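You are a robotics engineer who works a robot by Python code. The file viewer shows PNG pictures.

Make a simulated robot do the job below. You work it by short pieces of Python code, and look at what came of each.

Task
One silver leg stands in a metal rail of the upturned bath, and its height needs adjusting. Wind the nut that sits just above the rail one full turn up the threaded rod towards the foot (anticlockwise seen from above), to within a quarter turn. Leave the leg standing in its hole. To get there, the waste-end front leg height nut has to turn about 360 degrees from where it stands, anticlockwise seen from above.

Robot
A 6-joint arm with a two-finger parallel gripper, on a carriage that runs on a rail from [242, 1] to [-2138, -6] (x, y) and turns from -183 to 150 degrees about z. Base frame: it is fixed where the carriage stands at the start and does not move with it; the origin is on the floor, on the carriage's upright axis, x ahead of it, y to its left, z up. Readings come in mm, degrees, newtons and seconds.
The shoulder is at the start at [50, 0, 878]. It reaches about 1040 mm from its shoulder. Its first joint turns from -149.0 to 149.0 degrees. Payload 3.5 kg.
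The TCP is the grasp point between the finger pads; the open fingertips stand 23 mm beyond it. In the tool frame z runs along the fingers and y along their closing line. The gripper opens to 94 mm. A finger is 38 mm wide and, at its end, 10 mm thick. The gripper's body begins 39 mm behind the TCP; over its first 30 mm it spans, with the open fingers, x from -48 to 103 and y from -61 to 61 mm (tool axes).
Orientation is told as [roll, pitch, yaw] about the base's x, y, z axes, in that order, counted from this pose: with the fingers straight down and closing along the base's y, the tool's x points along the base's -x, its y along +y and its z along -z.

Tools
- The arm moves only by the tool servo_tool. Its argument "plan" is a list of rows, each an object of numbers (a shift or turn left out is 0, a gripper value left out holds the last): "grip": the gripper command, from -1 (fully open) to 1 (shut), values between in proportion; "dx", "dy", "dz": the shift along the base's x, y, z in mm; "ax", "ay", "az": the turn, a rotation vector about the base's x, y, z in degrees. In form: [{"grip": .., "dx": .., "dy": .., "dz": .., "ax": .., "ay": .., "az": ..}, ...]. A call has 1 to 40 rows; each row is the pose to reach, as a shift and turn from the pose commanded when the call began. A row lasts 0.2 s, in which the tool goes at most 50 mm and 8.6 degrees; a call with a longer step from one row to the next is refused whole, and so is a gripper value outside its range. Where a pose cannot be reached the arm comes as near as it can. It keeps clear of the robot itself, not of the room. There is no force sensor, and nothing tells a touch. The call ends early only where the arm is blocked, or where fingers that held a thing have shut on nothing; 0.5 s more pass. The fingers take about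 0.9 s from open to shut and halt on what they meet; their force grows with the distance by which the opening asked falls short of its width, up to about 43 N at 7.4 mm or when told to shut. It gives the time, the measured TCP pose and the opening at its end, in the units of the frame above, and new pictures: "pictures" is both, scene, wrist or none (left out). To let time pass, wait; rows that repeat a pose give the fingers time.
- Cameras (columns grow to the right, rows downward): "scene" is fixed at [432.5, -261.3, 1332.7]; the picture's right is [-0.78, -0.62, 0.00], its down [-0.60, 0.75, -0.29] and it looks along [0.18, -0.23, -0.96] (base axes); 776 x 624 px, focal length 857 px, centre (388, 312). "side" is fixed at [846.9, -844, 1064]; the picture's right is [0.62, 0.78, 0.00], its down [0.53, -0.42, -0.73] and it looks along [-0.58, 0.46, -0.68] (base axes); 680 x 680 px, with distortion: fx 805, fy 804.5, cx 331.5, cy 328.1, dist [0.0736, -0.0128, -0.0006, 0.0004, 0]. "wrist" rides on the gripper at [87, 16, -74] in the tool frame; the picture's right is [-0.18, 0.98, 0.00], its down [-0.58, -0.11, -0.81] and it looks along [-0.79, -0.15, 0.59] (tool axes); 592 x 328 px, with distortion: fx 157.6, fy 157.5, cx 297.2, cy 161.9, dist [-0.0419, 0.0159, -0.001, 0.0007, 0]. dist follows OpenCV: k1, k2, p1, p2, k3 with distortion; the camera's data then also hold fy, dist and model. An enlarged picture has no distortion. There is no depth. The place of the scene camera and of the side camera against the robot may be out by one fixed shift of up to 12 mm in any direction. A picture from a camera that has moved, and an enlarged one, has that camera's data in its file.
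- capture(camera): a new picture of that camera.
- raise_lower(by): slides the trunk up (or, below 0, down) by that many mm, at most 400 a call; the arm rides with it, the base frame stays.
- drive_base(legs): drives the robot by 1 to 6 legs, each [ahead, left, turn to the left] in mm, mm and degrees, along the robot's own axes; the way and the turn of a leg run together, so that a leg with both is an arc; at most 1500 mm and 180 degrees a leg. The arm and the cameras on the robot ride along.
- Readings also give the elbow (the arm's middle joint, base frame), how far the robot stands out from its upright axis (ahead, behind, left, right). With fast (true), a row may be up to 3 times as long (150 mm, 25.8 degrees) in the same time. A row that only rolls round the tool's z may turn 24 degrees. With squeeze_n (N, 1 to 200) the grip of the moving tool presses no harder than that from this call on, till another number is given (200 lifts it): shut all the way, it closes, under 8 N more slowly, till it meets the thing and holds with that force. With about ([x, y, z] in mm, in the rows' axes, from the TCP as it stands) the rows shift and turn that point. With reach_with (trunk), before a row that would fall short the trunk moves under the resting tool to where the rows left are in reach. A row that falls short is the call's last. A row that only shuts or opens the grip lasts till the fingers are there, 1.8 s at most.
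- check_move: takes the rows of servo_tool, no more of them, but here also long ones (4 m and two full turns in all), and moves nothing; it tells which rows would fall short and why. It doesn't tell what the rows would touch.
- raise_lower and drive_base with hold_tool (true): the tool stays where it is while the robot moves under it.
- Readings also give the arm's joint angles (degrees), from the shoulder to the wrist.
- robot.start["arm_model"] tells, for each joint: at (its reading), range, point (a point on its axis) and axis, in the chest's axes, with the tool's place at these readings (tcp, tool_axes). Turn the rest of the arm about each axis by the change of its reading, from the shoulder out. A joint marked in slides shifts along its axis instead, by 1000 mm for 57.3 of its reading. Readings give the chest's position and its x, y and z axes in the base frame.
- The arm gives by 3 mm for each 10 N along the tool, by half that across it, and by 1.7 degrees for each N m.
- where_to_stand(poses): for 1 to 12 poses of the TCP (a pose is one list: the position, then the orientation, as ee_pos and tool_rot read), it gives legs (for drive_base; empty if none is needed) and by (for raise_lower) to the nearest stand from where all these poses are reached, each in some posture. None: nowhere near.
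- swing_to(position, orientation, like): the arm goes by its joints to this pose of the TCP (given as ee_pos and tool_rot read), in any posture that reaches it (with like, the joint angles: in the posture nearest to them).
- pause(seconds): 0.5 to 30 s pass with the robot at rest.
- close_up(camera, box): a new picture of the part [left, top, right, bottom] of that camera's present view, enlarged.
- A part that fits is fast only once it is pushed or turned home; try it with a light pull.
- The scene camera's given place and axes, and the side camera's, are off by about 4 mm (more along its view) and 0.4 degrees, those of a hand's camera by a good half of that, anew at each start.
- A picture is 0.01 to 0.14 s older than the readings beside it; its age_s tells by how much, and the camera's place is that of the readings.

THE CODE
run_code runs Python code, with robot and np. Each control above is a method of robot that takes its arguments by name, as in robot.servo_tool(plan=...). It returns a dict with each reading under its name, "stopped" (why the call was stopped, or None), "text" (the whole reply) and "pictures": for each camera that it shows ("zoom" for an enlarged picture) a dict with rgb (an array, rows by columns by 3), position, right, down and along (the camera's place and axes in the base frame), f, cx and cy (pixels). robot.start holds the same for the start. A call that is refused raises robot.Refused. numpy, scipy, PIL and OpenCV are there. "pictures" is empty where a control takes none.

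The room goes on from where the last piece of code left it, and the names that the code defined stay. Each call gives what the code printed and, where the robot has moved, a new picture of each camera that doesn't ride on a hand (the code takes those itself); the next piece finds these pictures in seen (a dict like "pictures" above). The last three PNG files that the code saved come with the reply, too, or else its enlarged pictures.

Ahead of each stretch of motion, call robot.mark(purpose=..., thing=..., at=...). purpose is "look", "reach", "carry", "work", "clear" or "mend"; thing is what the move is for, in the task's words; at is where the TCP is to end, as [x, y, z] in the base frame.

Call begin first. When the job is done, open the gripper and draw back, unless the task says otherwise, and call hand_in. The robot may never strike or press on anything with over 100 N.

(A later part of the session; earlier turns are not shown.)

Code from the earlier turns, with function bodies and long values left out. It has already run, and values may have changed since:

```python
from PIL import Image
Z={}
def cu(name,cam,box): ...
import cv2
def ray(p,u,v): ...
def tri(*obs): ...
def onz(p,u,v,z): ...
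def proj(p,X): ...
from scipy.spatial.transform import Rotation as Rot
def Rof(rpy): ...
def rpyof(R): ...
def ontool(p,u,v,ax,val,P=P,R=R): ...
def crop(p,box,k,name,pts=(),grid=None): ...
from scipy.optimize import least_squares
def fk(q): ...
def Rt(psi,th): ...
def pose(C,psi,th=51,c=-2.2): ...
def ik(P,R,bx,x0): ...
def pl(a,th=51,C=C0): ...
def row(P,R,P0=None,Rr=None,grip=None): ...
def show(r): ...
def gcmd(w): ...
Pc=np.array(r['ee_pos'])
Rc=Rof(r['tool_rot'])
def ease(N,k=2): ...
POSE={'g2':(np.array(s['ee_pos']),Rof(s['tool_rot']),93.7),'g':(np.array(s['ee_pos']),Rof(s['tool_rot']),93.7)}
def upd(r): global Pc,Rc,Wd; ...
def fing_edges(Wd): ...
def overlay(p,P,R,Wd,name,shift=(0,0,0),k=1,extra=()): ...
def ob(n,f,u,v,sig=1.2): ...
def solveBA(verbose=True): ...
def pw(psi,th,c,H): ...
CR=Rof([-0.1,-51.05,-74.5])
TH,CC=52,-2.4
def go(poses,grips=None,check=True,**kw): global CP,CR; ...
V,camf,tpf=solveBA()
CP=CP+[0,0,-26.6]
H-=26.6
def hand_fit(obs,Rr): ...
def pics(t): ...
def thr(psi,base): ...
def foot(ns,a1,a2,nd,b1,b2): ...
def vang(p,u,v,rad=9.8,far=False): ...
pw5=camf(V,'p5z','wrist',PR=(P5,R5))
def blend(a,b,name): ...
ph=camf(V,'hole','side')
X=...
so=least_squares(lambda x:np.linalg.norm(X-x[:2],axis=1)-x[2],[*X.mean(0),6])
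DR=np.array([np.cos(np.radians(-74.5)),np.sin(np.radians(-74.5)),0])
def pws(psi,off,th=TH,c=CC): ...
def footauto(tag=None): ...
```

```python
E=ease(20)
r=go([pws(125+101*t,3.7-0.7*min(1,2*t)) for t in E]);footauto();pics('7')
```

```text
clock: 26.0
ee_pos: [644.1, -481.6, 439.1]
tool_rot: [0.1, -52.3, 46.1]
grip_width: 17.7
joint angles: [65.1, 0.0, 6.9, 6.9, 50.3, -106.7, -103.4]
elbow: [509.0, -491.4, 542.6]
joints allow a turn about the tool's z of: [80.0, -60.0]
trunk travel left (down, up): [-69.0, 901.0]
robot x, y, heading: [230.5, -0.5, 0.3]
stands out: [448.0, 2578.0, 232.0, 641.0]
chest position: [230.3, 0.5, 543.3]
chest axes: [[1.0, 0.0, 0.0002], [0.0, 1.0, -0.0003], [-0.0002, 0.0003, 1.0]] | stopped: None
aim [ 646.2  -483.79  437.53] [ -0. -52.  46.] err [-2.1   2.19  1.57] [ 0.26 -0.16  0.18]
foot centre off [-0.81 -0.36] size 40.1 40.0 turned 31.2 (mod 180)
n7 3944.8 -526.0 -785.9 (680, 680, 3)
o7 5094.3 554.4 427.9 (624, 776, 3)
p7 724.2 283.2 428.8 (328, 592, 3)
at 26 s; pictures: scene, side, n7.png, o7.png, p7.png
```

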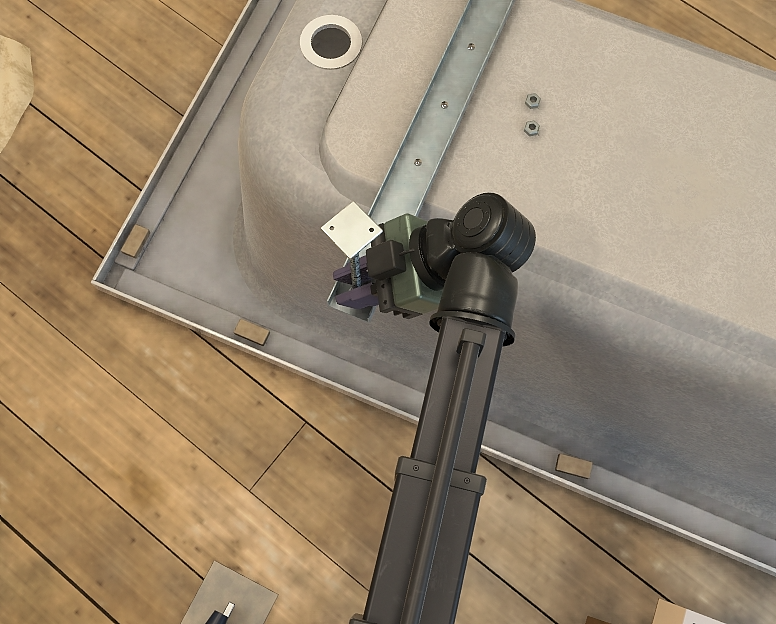

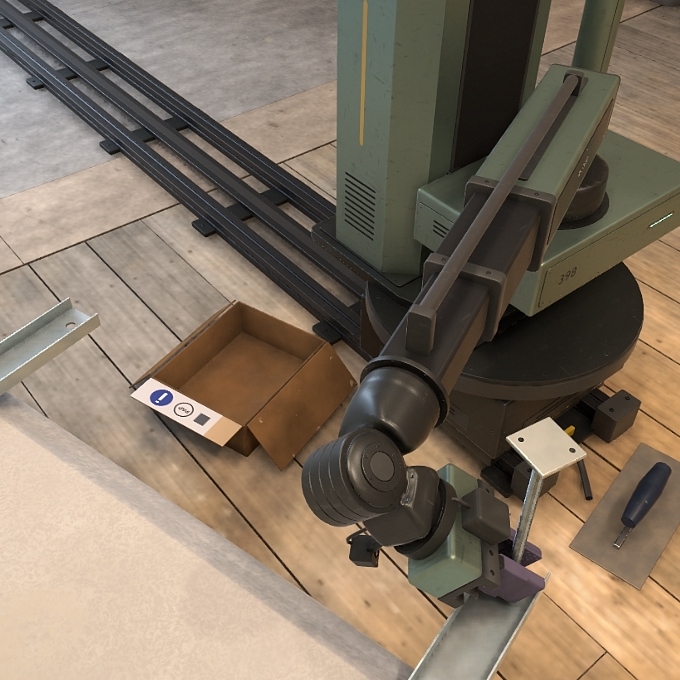

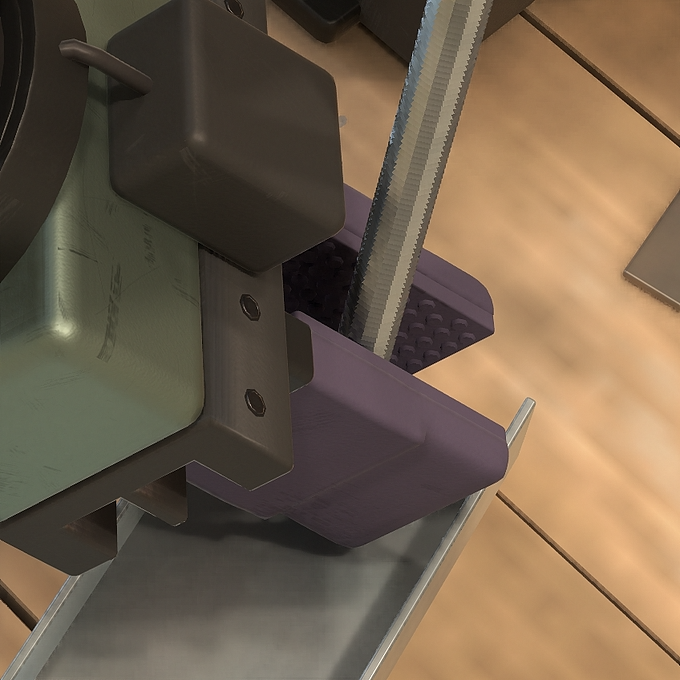

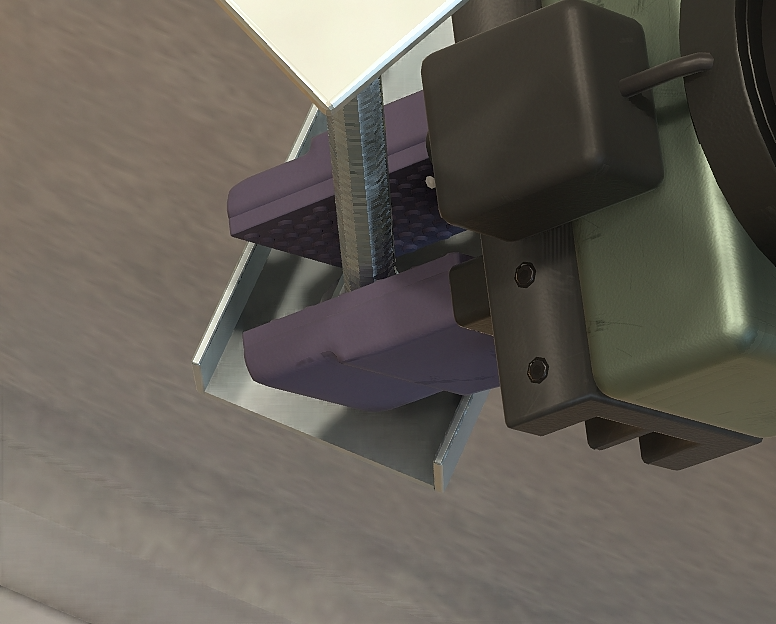

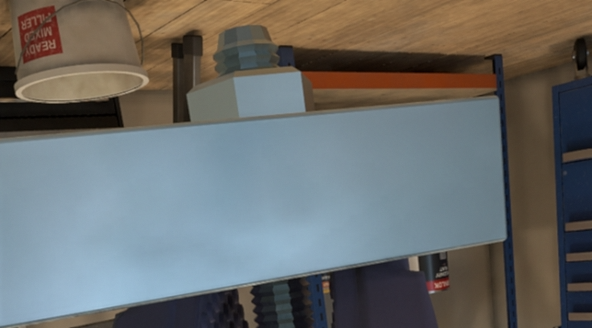

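```python
_cp=CP;CP=pws(125,3.7)[0]
P6,R6=hand_fit([('n6','side',-2,198,36),('n6','side',-1,299,60),('n6','side',1,549,118),('n6','side',2,653,143),('o6','scene',2,122,301),('o6','scene',1,223,308),('o6','scene',-1,468,322),('o6','scene',-2,569,328)],POSE['n6'][1]);CP=_cp
P7,R7=hand_fit([('n7','side',-1,250,306),('n7','side',-2,256,402),('n7','side',2,233,5),('o7','scene',1,524,274),('o7','scene',2,538,370)],Rc)
p6=camf(V,'p6','wrist',PR=(P6,R6));print('upper',vang(p6,255,181),vang(p6,261,227),'lower',vang(p6,264,79))
p7=camf(V,'p7','wrist',PR=(P7,R7));print('lower',vang(p7,233,78),vang(p7,300,71))
```

```text
P [ 646.1  -475.27  437.22] vs aim [-0.78  3.   -0.31] corner along -3.11 lateral 0.04 height -4.59 res 1.315755202691973
P [ 644.25 -482.    437.55] vs aim [-1.96  1.79  0.01] corner along -1.00 lateral -0.13 height -4.21 res 1.274399560595839
upper (123.2, 406.58) (124.0, 412.88) lower (103.8, 393.7)
lower (-127.7, 392.87) (171.2, 392.8)
at 26 s; pictures: none, as the robot has not moved
```

```python
NX,NY=648.05,-477.9
robot.mark(purpose='mend',thing='leg',at=pw(200,52.2,-1.6,H)[0].round(1).tolist())
r=go([pw(226,52.2,-1.6,H)]+[pw(226-26*t,52.2,-1.6,H) for t in ease(7,3)]);footauto()
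```

```text
clock: 27.9
ee_pos: [641.7, -479.5, 439.1]
tool_rot: [0.0, -52.4, 20.4]
grip_width: 17.8
joint angles: [66.0, 0.0, 5.1, 5.1, 52.4, -87.1, -87.8]
elbow: [472.8, -434.2, 542.2]
joints allow a turn about the tool's z of: [260.0, -80.0]
trunk travel left (down, up): [-69.0, 901.0]
robot x, y, heading: [230.5, -0.5, 0.3]
stands out: [446.0, 2578.0, 232.0, 581.0]
chest position: [230.4, 0.4, 543.3]
chest axes: [[1.0, 0.0, 0.0], [0.0, 1.0, 0.0], [0.0, 0.0, 1.0]] | stopped: None
aim [ 643.42 -479.59  438.01] [  0.  -52.2  20. ] err [-1.72  0.09  1.09] [ 0.07 -0.19  0.4 ]
foot centre off [-1.49  0.3 ] size 39.8 39.9 turned 19.2 (mod 180)
at 28 s; pictures: scene, side, 114_zoom.png
```

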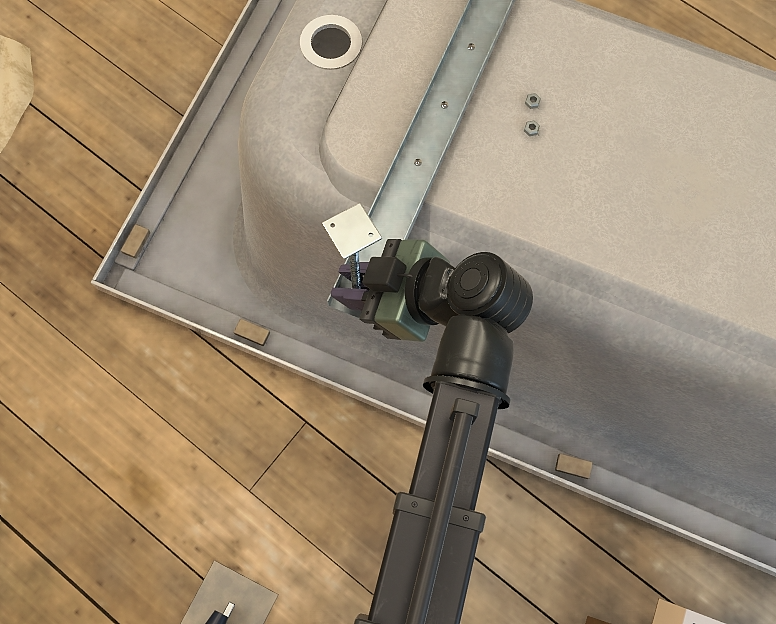

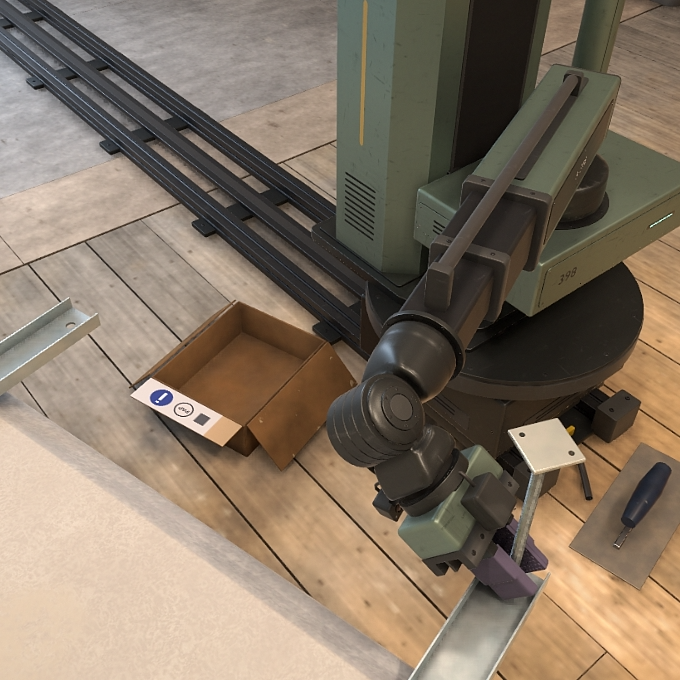

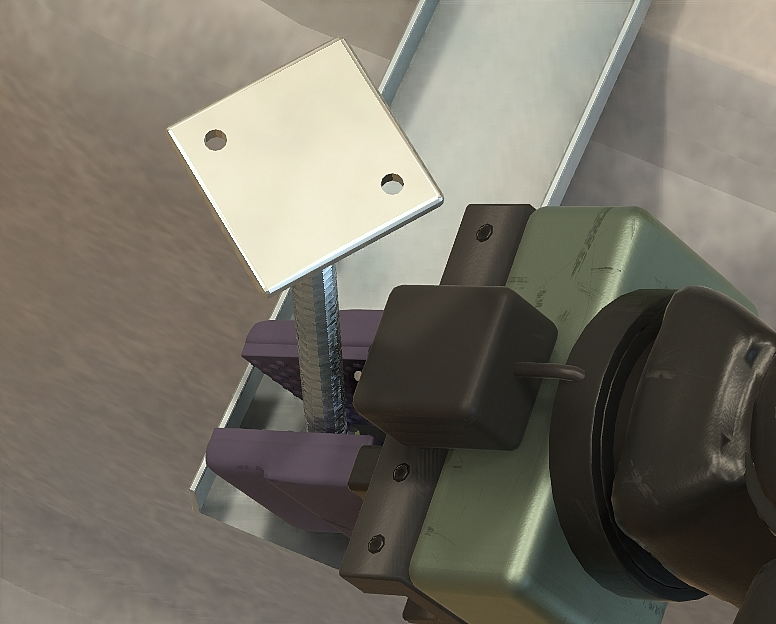

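```python
NX,NY=648.1,-478.1
robot.mark(purpose='reach',thing='height nut',at=pw(20,TH,CC,H)[0].round(1).tolist())
def sm(x): x=min(1,max(0,x));return x*x*(3-2*x)
A=200-180*ease(25)
poses=[(CP,CR)]+[pw(a,52+5.3*min(sm((200-a)/38+.08),sm((a-20)/38)),CC,H) for a in A]
r=go(poses,[gcmd(25)]*len(poses));footauto();pics('8')
```

```text
would fall short: row 26 (row 26: joint 5 at its end (1 is at the shoulder); short by 2.0 mm and 140.0 degrees; another posture of the arm reaches the last pose; with reach_with the robot looks for a place from which the rows are in reach)
foot centre off [-1.49  0.3 ] size 39.8 39.9 turned 19.2 (mod 180)
n8 3944.8 -526.0 -785.9 (680, 680, 3)
o8 5094.3 554.4 427.9 (624, 776, 3)
p8 724.2 283.2 428.8 (328, 592, 3)
at 28 s; pictures: scene, side, n8.png, o8.png, p8.png
```

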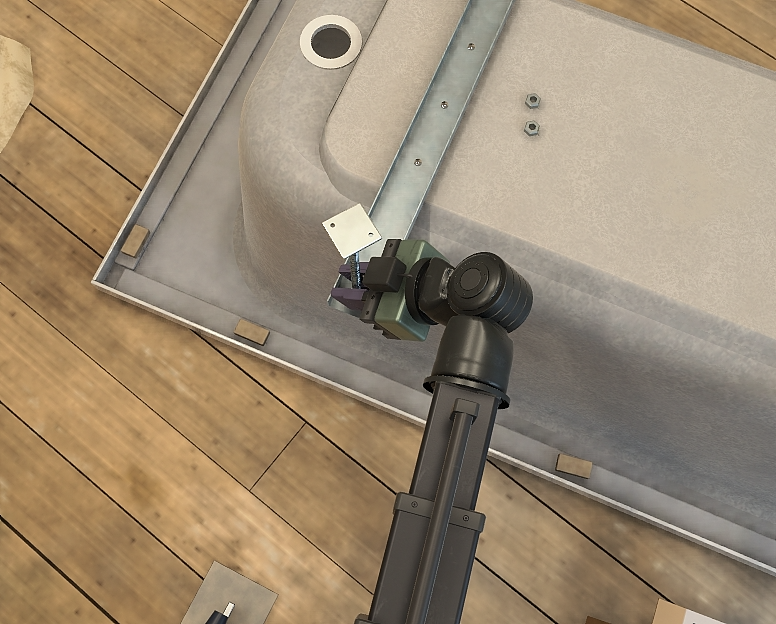

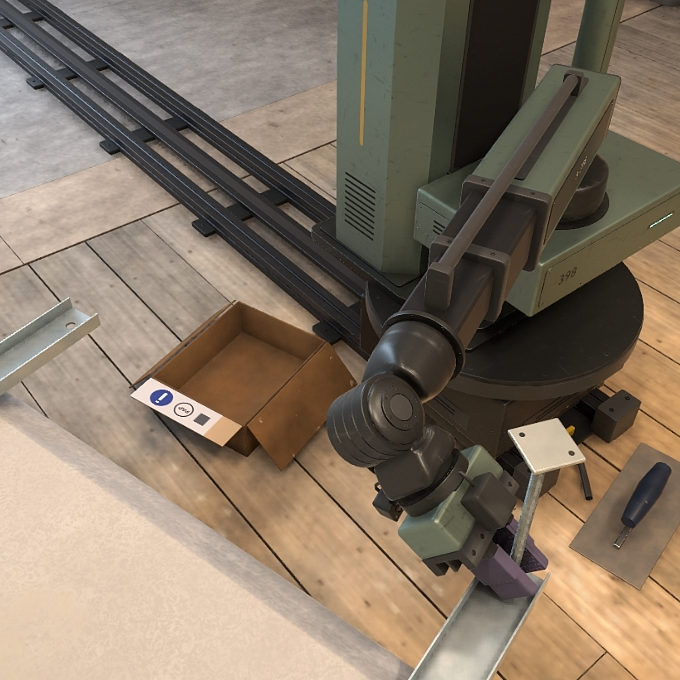

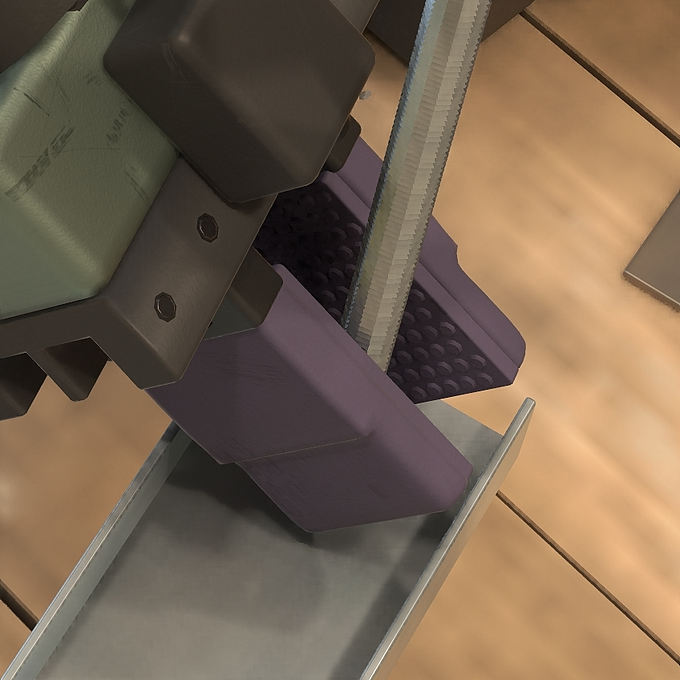

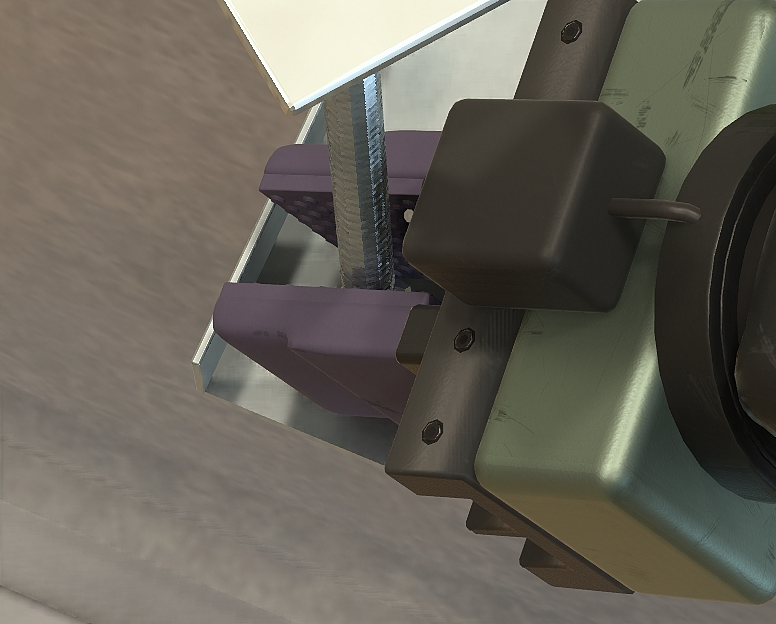

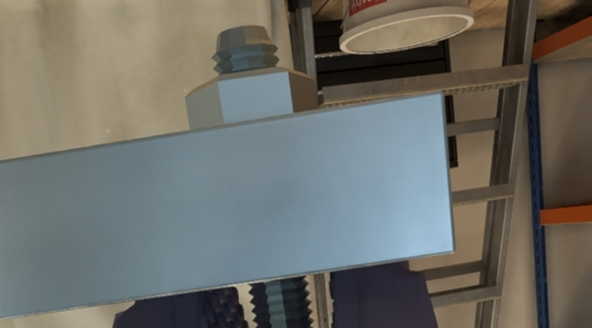

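```python
hand_fit([('n8','side',-1,207,227),('n8','side',-2,164,306),('o8','scene',1,464,339),('o8','scene',2,432,431),('o8','scene',-2,571,31)],Rc)
def go(poses,grips=None,check=True,**kw):
    global CP,CR
    plan=[row(P,R,CP,CR,None if grips is None else grips[i]) for i,(P,R) in enumerate(poses)];prev=np.zeros(3)
    for q in plan:
        a=np.array([q['ax'],q['ay'],q['az']]);n=np.linalg.norm(a)
        if n>90 and a@prev<0: a=a*(n-360)/n;q['ax'],q['ay'],q['az']=map(float,a);print('unwrapped')
        prev=a
    if check:
        t=robot.check_move(plan=plan)['text']
        if 'every row' not in t: raise RuntimeError(t)
    r=robot.servo_tool(plan=plan,**kw);show(r);upd(r);CP,CR=poses[-1]
    print('aim',CP,rpyof(CR),'err',Pc-CP,Rot.from_matrix(Rc@CR.T).as_rotvec(degrees=True));return r
r=go(poses,[gcmd(25)]*len(poses));footauto();pics('9')
```

```text
P [ 642.7  -479.56  437.52] vs aim [-0.71  0.03 -0.49] corner along -1.08 lateral 0.26 height -4.23 res 0.8251333596487029
unwrapped
clock: 34.4
ee_pos: [650.4, -474.3, 438.6]
tool_rot: [0.0, -51.7, -159.8]
grip_width: 24.6
joint angles: [40.8, 0.0, 7.4, 7.4, -47.8, -112.4, 109.0]
elbow: [703.3, -363.5, 539.4]
joints allow a turn about the tool's z of: [60.0, -100.0]
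trunk travel left (down, up): [-69.0, 901.0]
robot x, y, heading: [230.5, -0.5, 0.3]
stands out: [610.0, 2578.0, 232.0, 517.0]
chest position: [230.2, 1.3, 545.5]
chest axes: [[1.0, 0.0, 0.0], [0.0, 1.0, 0.0], [0.0, 0.0, 1.0]] | stopped: None
aim [ 651.88 -476.72  437.53] [   0.  -52. -160.] err [-1.48  2.42  1.07] [ 0.1  -0.28  0.2 ]
foot centre off [-0.94  0.64] size 39.8 39.9 turned 19.2 (mod 180)
n9 3944.8 -526.0 -785.9 (680, 680, 3)
o9 5094.3 554.4 427.9 (624, 776, 3)
p9 724.2 283.2 428.8 (328, 592, 3)
at 34 s; pictures: scene, side, n9.png, o9.png, p9.png
```

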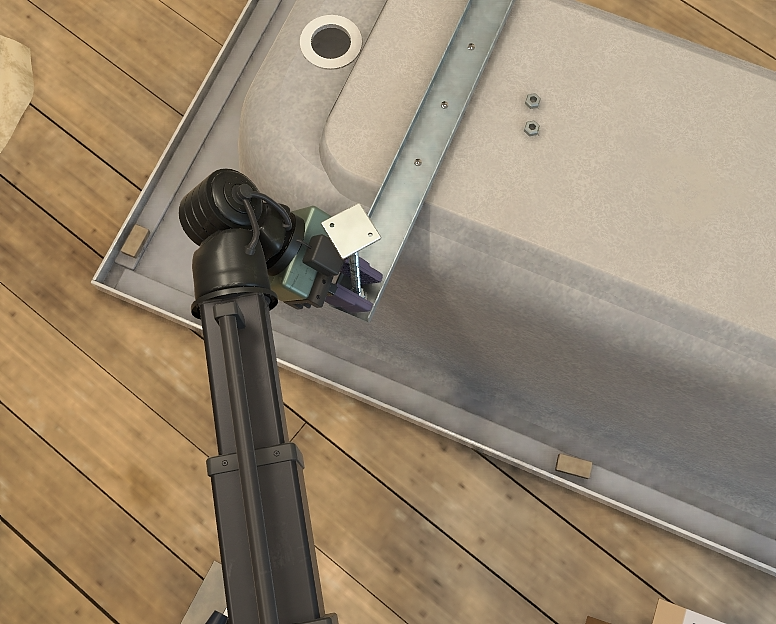

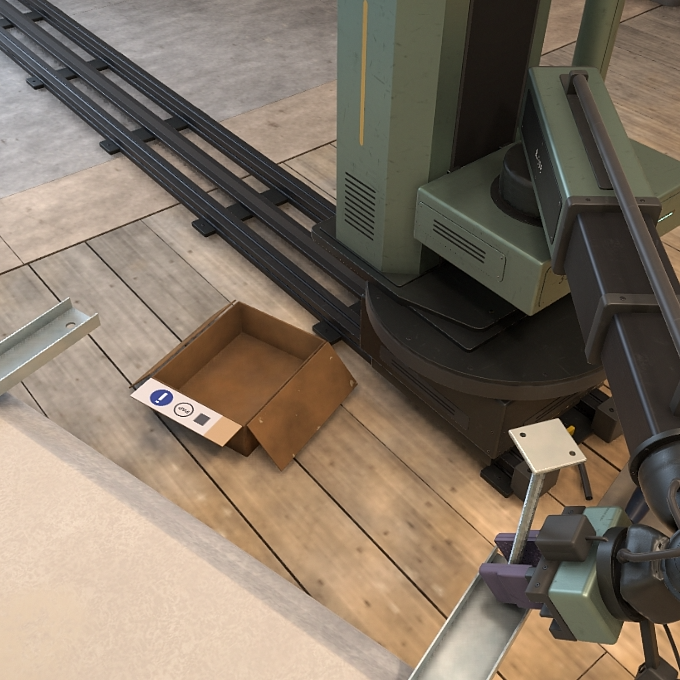

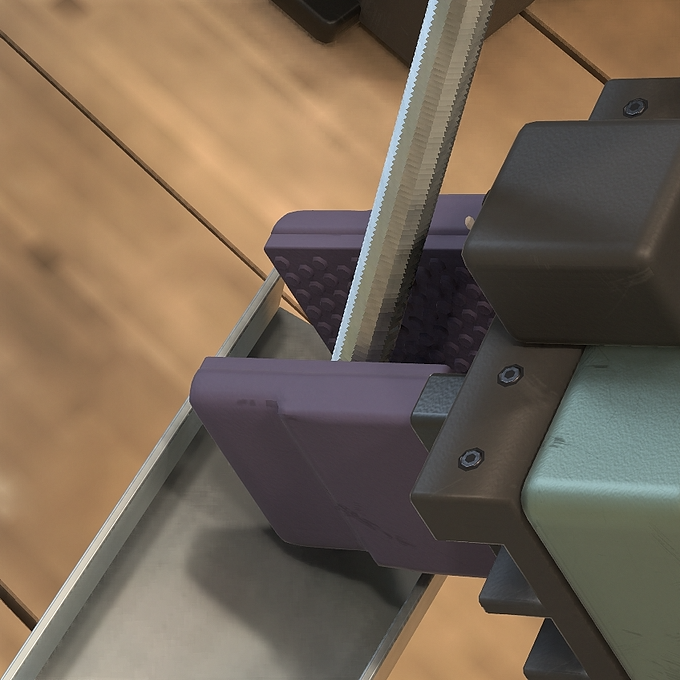

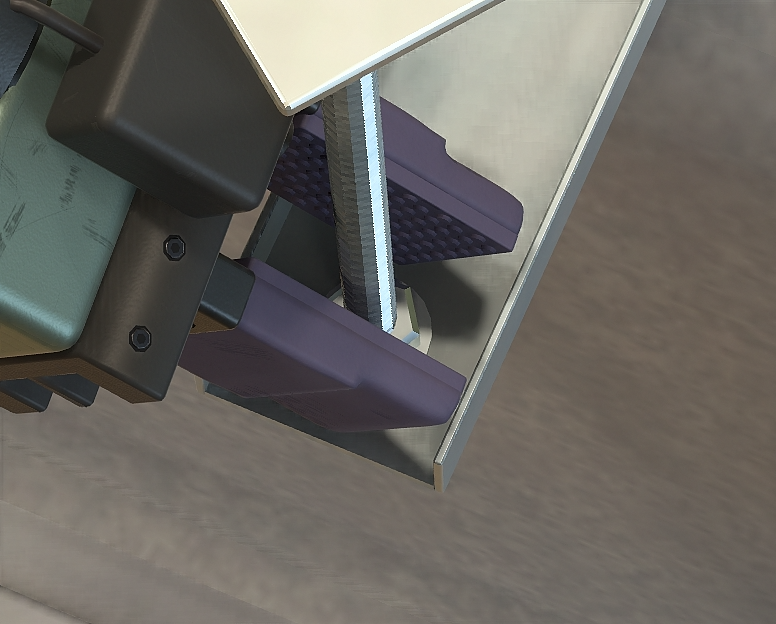

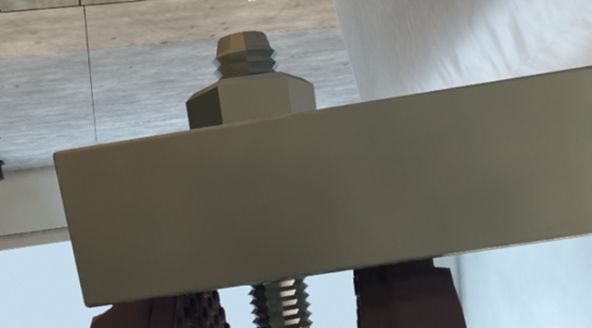

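```python
P9,R9=hand_fit([('n9','side',2,471,458),('n9','side',1,510,374),('n9','side',-2,635,106),('o9','scene',-1,174,247),('o9','scene',-2,140,338)],CR)
c=camf(V,'o9','scene');a=onz(c,410,287,412.66);b=onz(c,419,334,412.66);e=(a-b)[:2];n=np.array([-e[1],e[0]])/np.linalg.norm(e)
print(a,b,np.linalg.norm(e),np.degrees(np.arctan2(e[1],e[0]))%60,'centre',(a+b)[:2]/2+8.5*n,V['nut'][:2])
crop(Z['o9'],(320,250,450,370),6,'c9',[(410,287),(419,334)],10)
```

```text
P [ 651.77 -476.21  437.45] vs aim [-0.11  0.51 -0.09] corner along -2.31 lateral -0.28 height -4.35 res 0.7637905471401609
[ 645.1  -487.3   412.66] [ 637.79 -480.99  412.66] 9.660565534187093 19.21687122089631 centre [ 647.   -477.71] [ 648.   -477.87]
at 34 s; pictures: c9.png
```

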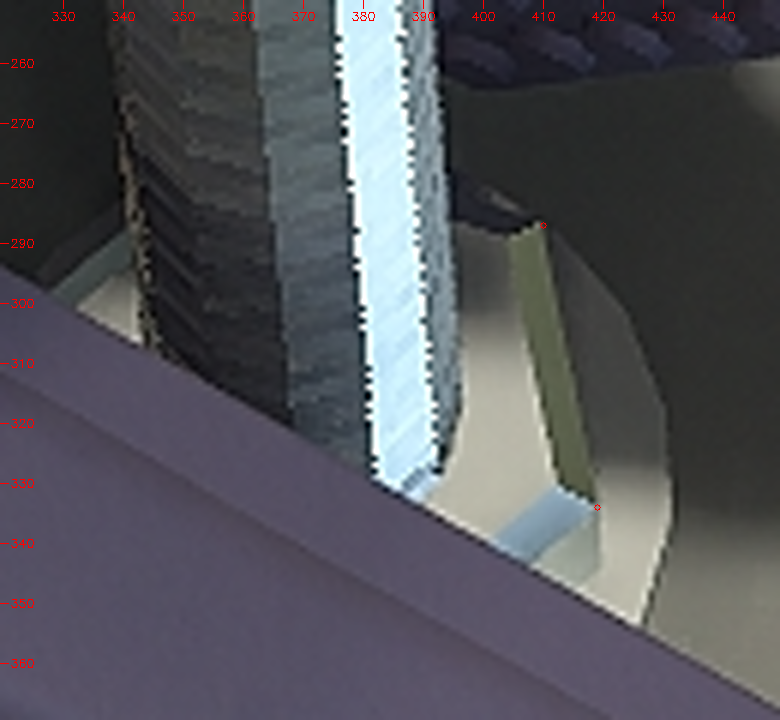

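```python
def pwl(psi,off,th=51.85,k=.85):
    P,R=pw(psi,th,CC,H);a=np.radians(285.5+k*(psi-105.5));return P+off*np.array([np.cos(a),np.sin(a),0]),R
r=go([pwl(20,.9)],[1])
assert 16<Wd<20
robot.mark(purpose='work',thing='height nut',at=pwl(203,3.3)[0].round(1).tolist())
r=go([pwl(20,3.3)]+[pwl(a,3.3) for a in 20+100*ease(20)]);footauto();pics('10')
```

```text
clock: 35.1
ee_pos: [650.4, -474.3, 438.3]
tool_rot: [0.3, -52.0, -160.0]
grip_width: 18.1
joint angles: [40.8, 0.0, 7.4, 7.4, -48.2, -112.4, 109.0]
elbow: [702.5, -364.8, 541.6]
joints allow a turn about the tool's z of: [60.0, -100.0]
trunk travel left (down, up): [-69.0, 901.0]
robot x, y, heading: [230.5, -0.5, 0.3]
stands out: [611.0, 2578.0, 232.0, 517.0]
chest position: [229.5, 1.1, 542.6]
chest axes: [[1.0, 0.0, 0.0001], [0.0, 1.0, -0.0001], [-0.0001, 0.0001, 1.0]] | stopped: None
aim [ 651.06 -477.24  437.18] [  -0.    -51.85 -160.  ] err [-0.66  2.94  1.12] [-0.23  0.08  0.24]
clock: 39.7
ee_pos: [645.9, -473.6, 436.9]
tool_rot: [0.0, -51.7, -59.8]
grip_width: 18.1
joint angles: [50.4, 0.0, 1.9, 1.9, -11.8, -39.3, 15.1]
elbow: [515.0, -280.5, 544.2]
joints allow a turn about the tool's z of: [150.0, -180.0]
trunk travel left (down, up): [-69.0, 901.0]
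robot x, y, heading: [230.5, -0.5, 0.3]
stands out: [450.0, 2578.0, 232.0, 511.0]
chest position: [229.4, 1.2, 543.0]
chest axes: [[1.0, 0.0002, 0.0003], [-0.0002, 1.0, -0.0004], [-0.0003, 0.0004, 1.0]] | stopped: None
aim [ 647.67 -477.6   437.18] [  0.   -51.85 -60.  ] err [-1.77  4.   -0.28] [0.13 0.08 0.2 ]
foot centre off [ 0.   -1.04] size 39.8 39.9 turned 15.6 (mod 180)
n10 3944.8 -526.0 -785.9 (680, 680, 3)
o10 5094.3 554.4 427.9 (624, 776, 3)
p10 724.2 283.2 428.8 (328, 592, 3)
at 40 s; pictures: scene, side, n10.png, o10.png, p10.png
```

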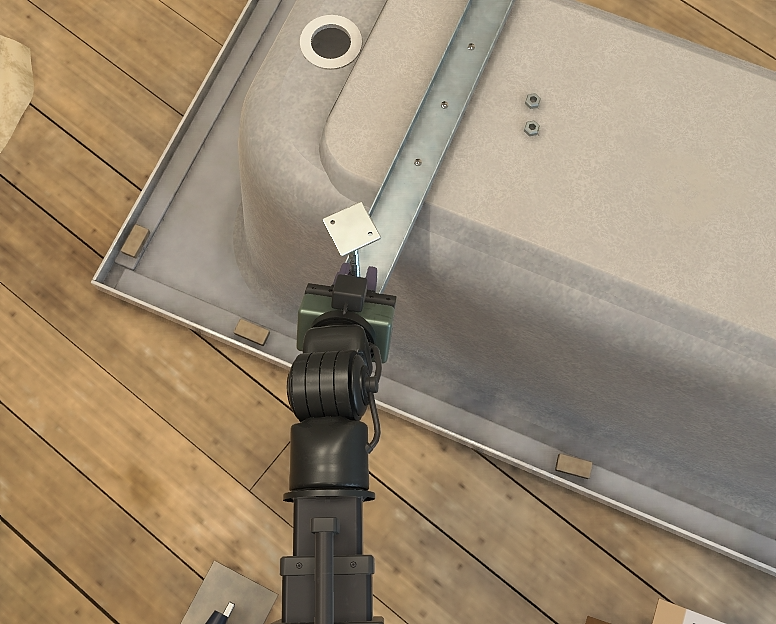

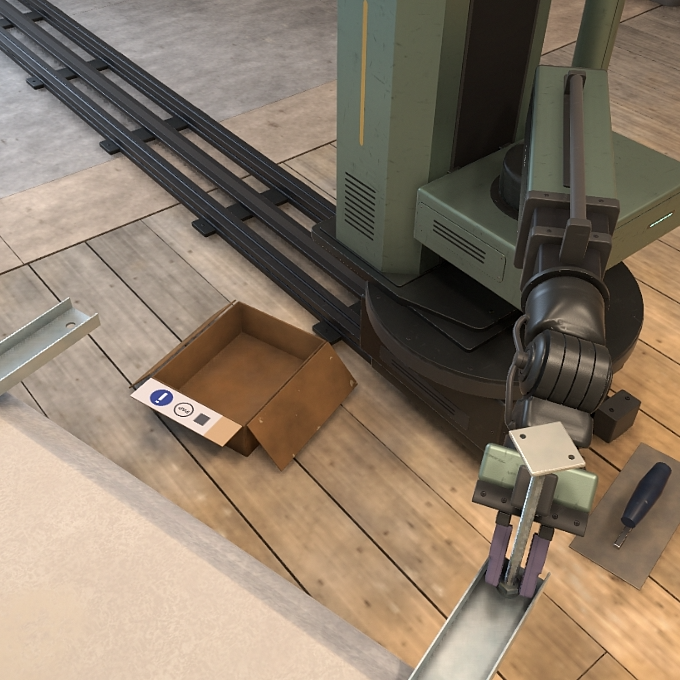

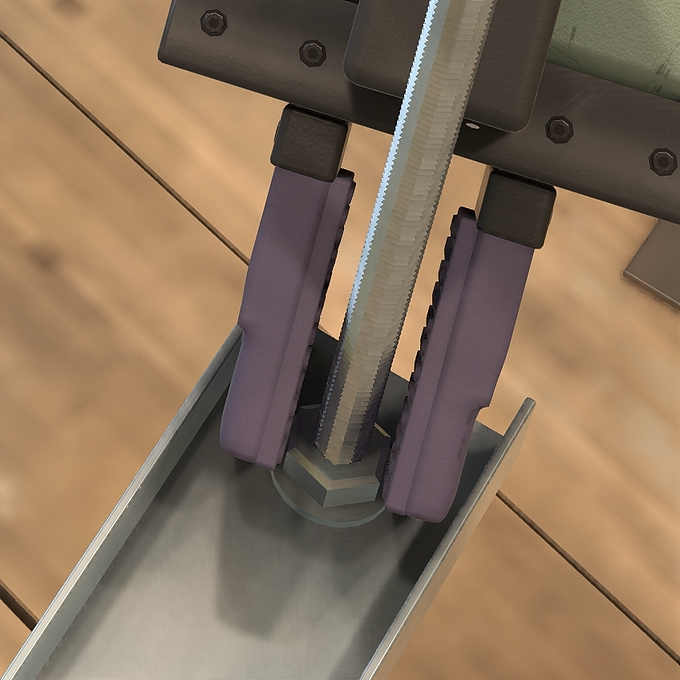

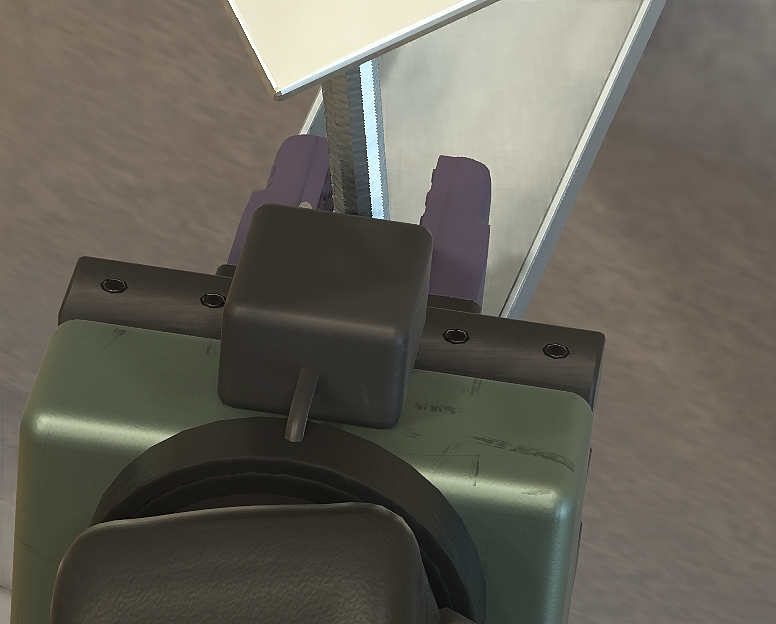

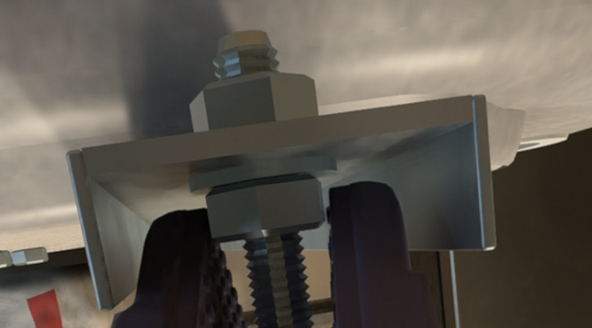

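```python
robot.mark(purpose='work',thing='height nut',at=pwl(210,0)[0].round(1).tolist())
r=go([pwl(a,3.3) for a in 120+90*ease(18)]+[pwl(210,0.3)]);footauto();pics('11')
```

```text
clock: 43.9
ee_pos: [644.8, -480.2, 438.3]
tool_rot: [-0.3, -51.8, 30.2]
grip_width: 18.1
joint angles: [65.8, 0.0, 5.8, 5.8, 51.8, -94.4, -93.6]
elbow: [485.0, -458.4, 543.4]
joints allow a turn about the tool's z of: [260.0, -70.0]
trunk travel left (down, up): [-69.0, 901.0]
robot x, y, heading: [230.6, -0.5, 0.3]
stands out: [449.0, 2578.0, 232.0, 605.0]
chest position: [229.5, 1.1, 542.9]
chest axes: [[1.0, 0.0003, 0.0002], [-0.0003, 1.0, -0.0002], [-0.0002, 0.0002, 1.0]] | stopped: None
aim [ 644.97 -480.    437.18] [  0.   -51.85  30.  ] err [-0.17 -0.2   1.12] [-0.19 -0.05 -0.04]
foot centre off [0.56 1.27] size 39.7 39.9 turned 13.3 (mod 180)
n11 3944.8 -526.0 -785.9 (680, 680, 3)
o11 5094.3 554.4 427.9 (624, 776, 3)
p11 724.2 283.2 428.8 (328, 592, 3)
at 44 s; pictures: scene, side, n11.png, o11.png, p11.png
```

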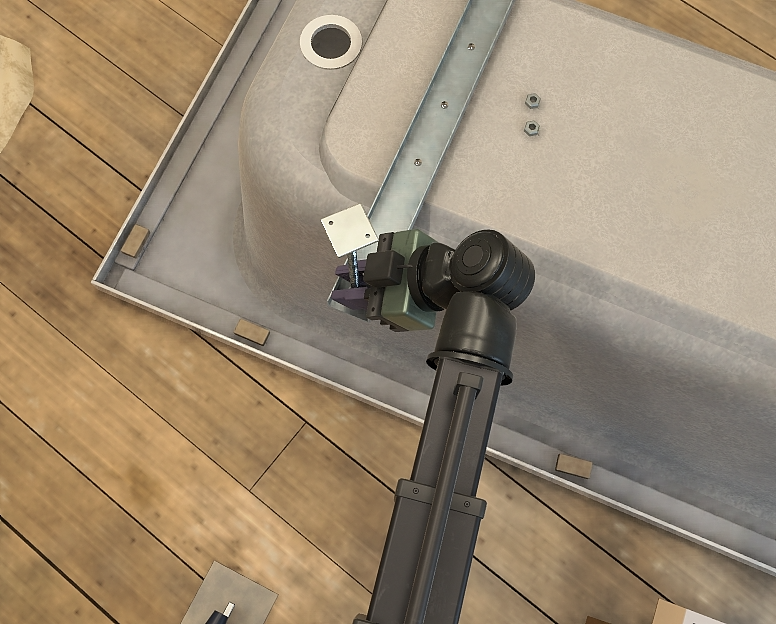

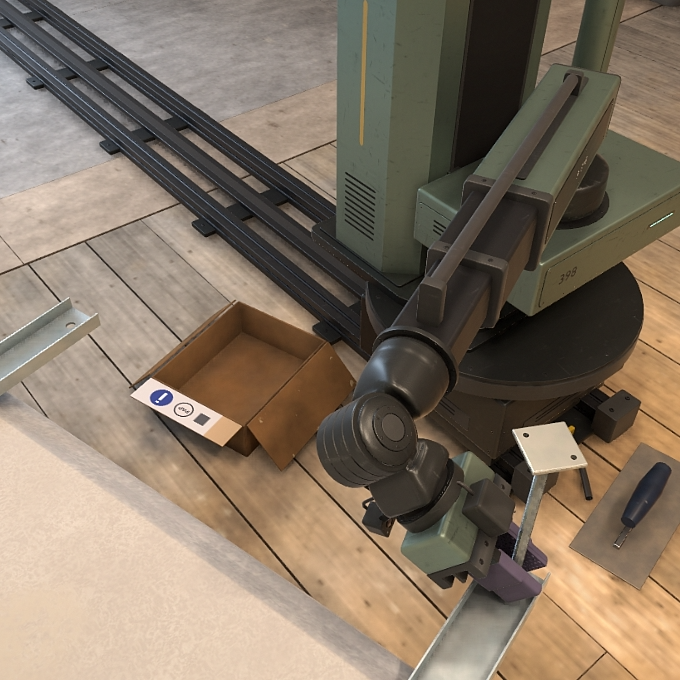

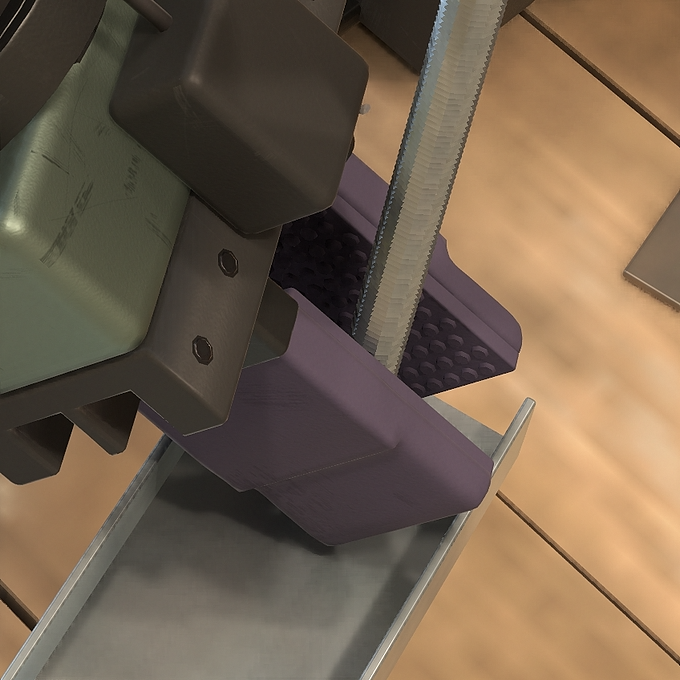

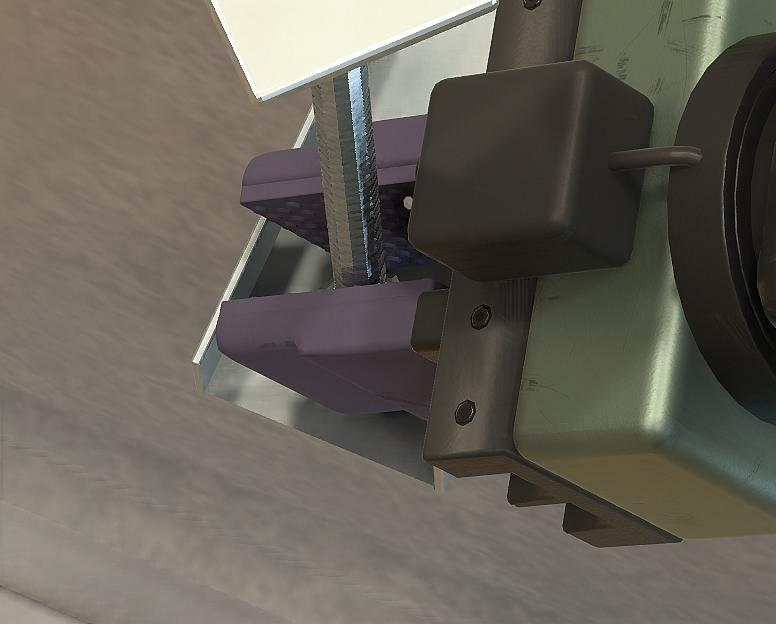

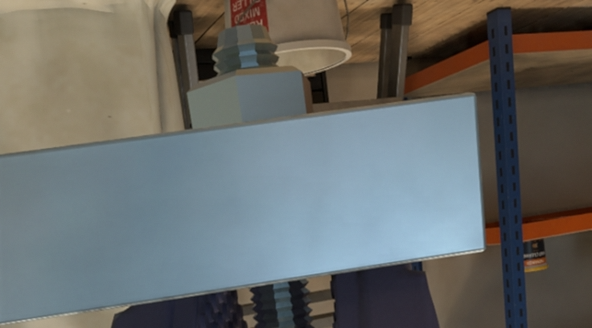

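```python
L=[(210,54,-2.4,28),(210,57,0,28),(210,60,8,40),(209,62,22,60),(206,63,45,94),(202,63,72,94),(197,63,100,94),(193,63,125,94),(191,63,142,94),(190,63,150,94)]
poses=[(CP,CR)]+[pw(a,t,c,H) for a,t,c,_ in L]
robot.mark(purpose='clear',thing='height nut',at=poses[-1][0].round(1).tolist())
r=go(poses,[gcmd(28)]+[gcmd(x[3]) for x in L]);footauto()
cu('aE','scene',[320,265,392,325]);cu('bE','side',[490,400,610,520]);cu('zE','side',[460,525,570,635])
w=robot.capture(camera='wrist')['pictures']['wrist'];u,v=proj(w,[648,-478,405]);cu('wE','wrist',[int(u-45),int(v-25),int(u+45),int(v+25)])
Image.fromarray(np.hstack([Z['aE']['rgb'],Z['F']['rgb']])).save('e1.png');Image.fromarray(np.hstack([Z['bE']['rgb'],Z['zE']['rgb']])).save('e2.png');crop(Z['wE'],(0,0,592,328),2,'e3')
```

```text
clock: 47.5
ee_pos: [486.5, -505.7, 466.4]
tool_rot: [-0.3, -62.9, 10.6]
grip_width: 93.8
joint angles: [83.9, 0.0, 3.9, 3.9, 62.9, -93.8, -92.1]
elbow: [323.7, -435.8, 541.3]
joints allow a turn about the tool's z of: [260.0, -80.0]
trunk travel left (down, up): [-69.0, 901.0]
robot x, y, heading: [230.5, -0.5, 0.3]
stands out: [296.0, 2578.0, 232.0, 579.0]
chest position: [230.5, 2.0, 543.9]
chest axes: [[1.0, 0.0, 0.0], [0.0, 1.0, 0.0], [0.0, 0.0, 1.0]] | stopped: None
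aim [ 488.69 -506.21  465.34] [  0. -63.  10.] err [-2.19  0.51  1.06] [-0.15  0.07  0.33]
foot centre off [0.   1.16] size 39.7 39.9 turned 13.0 (mod 180)
aE 8915.0 720.8 488.8 (624, 776, 3)
bE 4581.3 -893.2 -406.0 (680, 680, 3)
zE 5023.1 -792.7 -1216.3 (680, 680, 3)
wE 997.1 285.2 747.8 (328, 592, 3)
at 48 s; pictures: scene, side, e1.png, e2.png, e3.png
```

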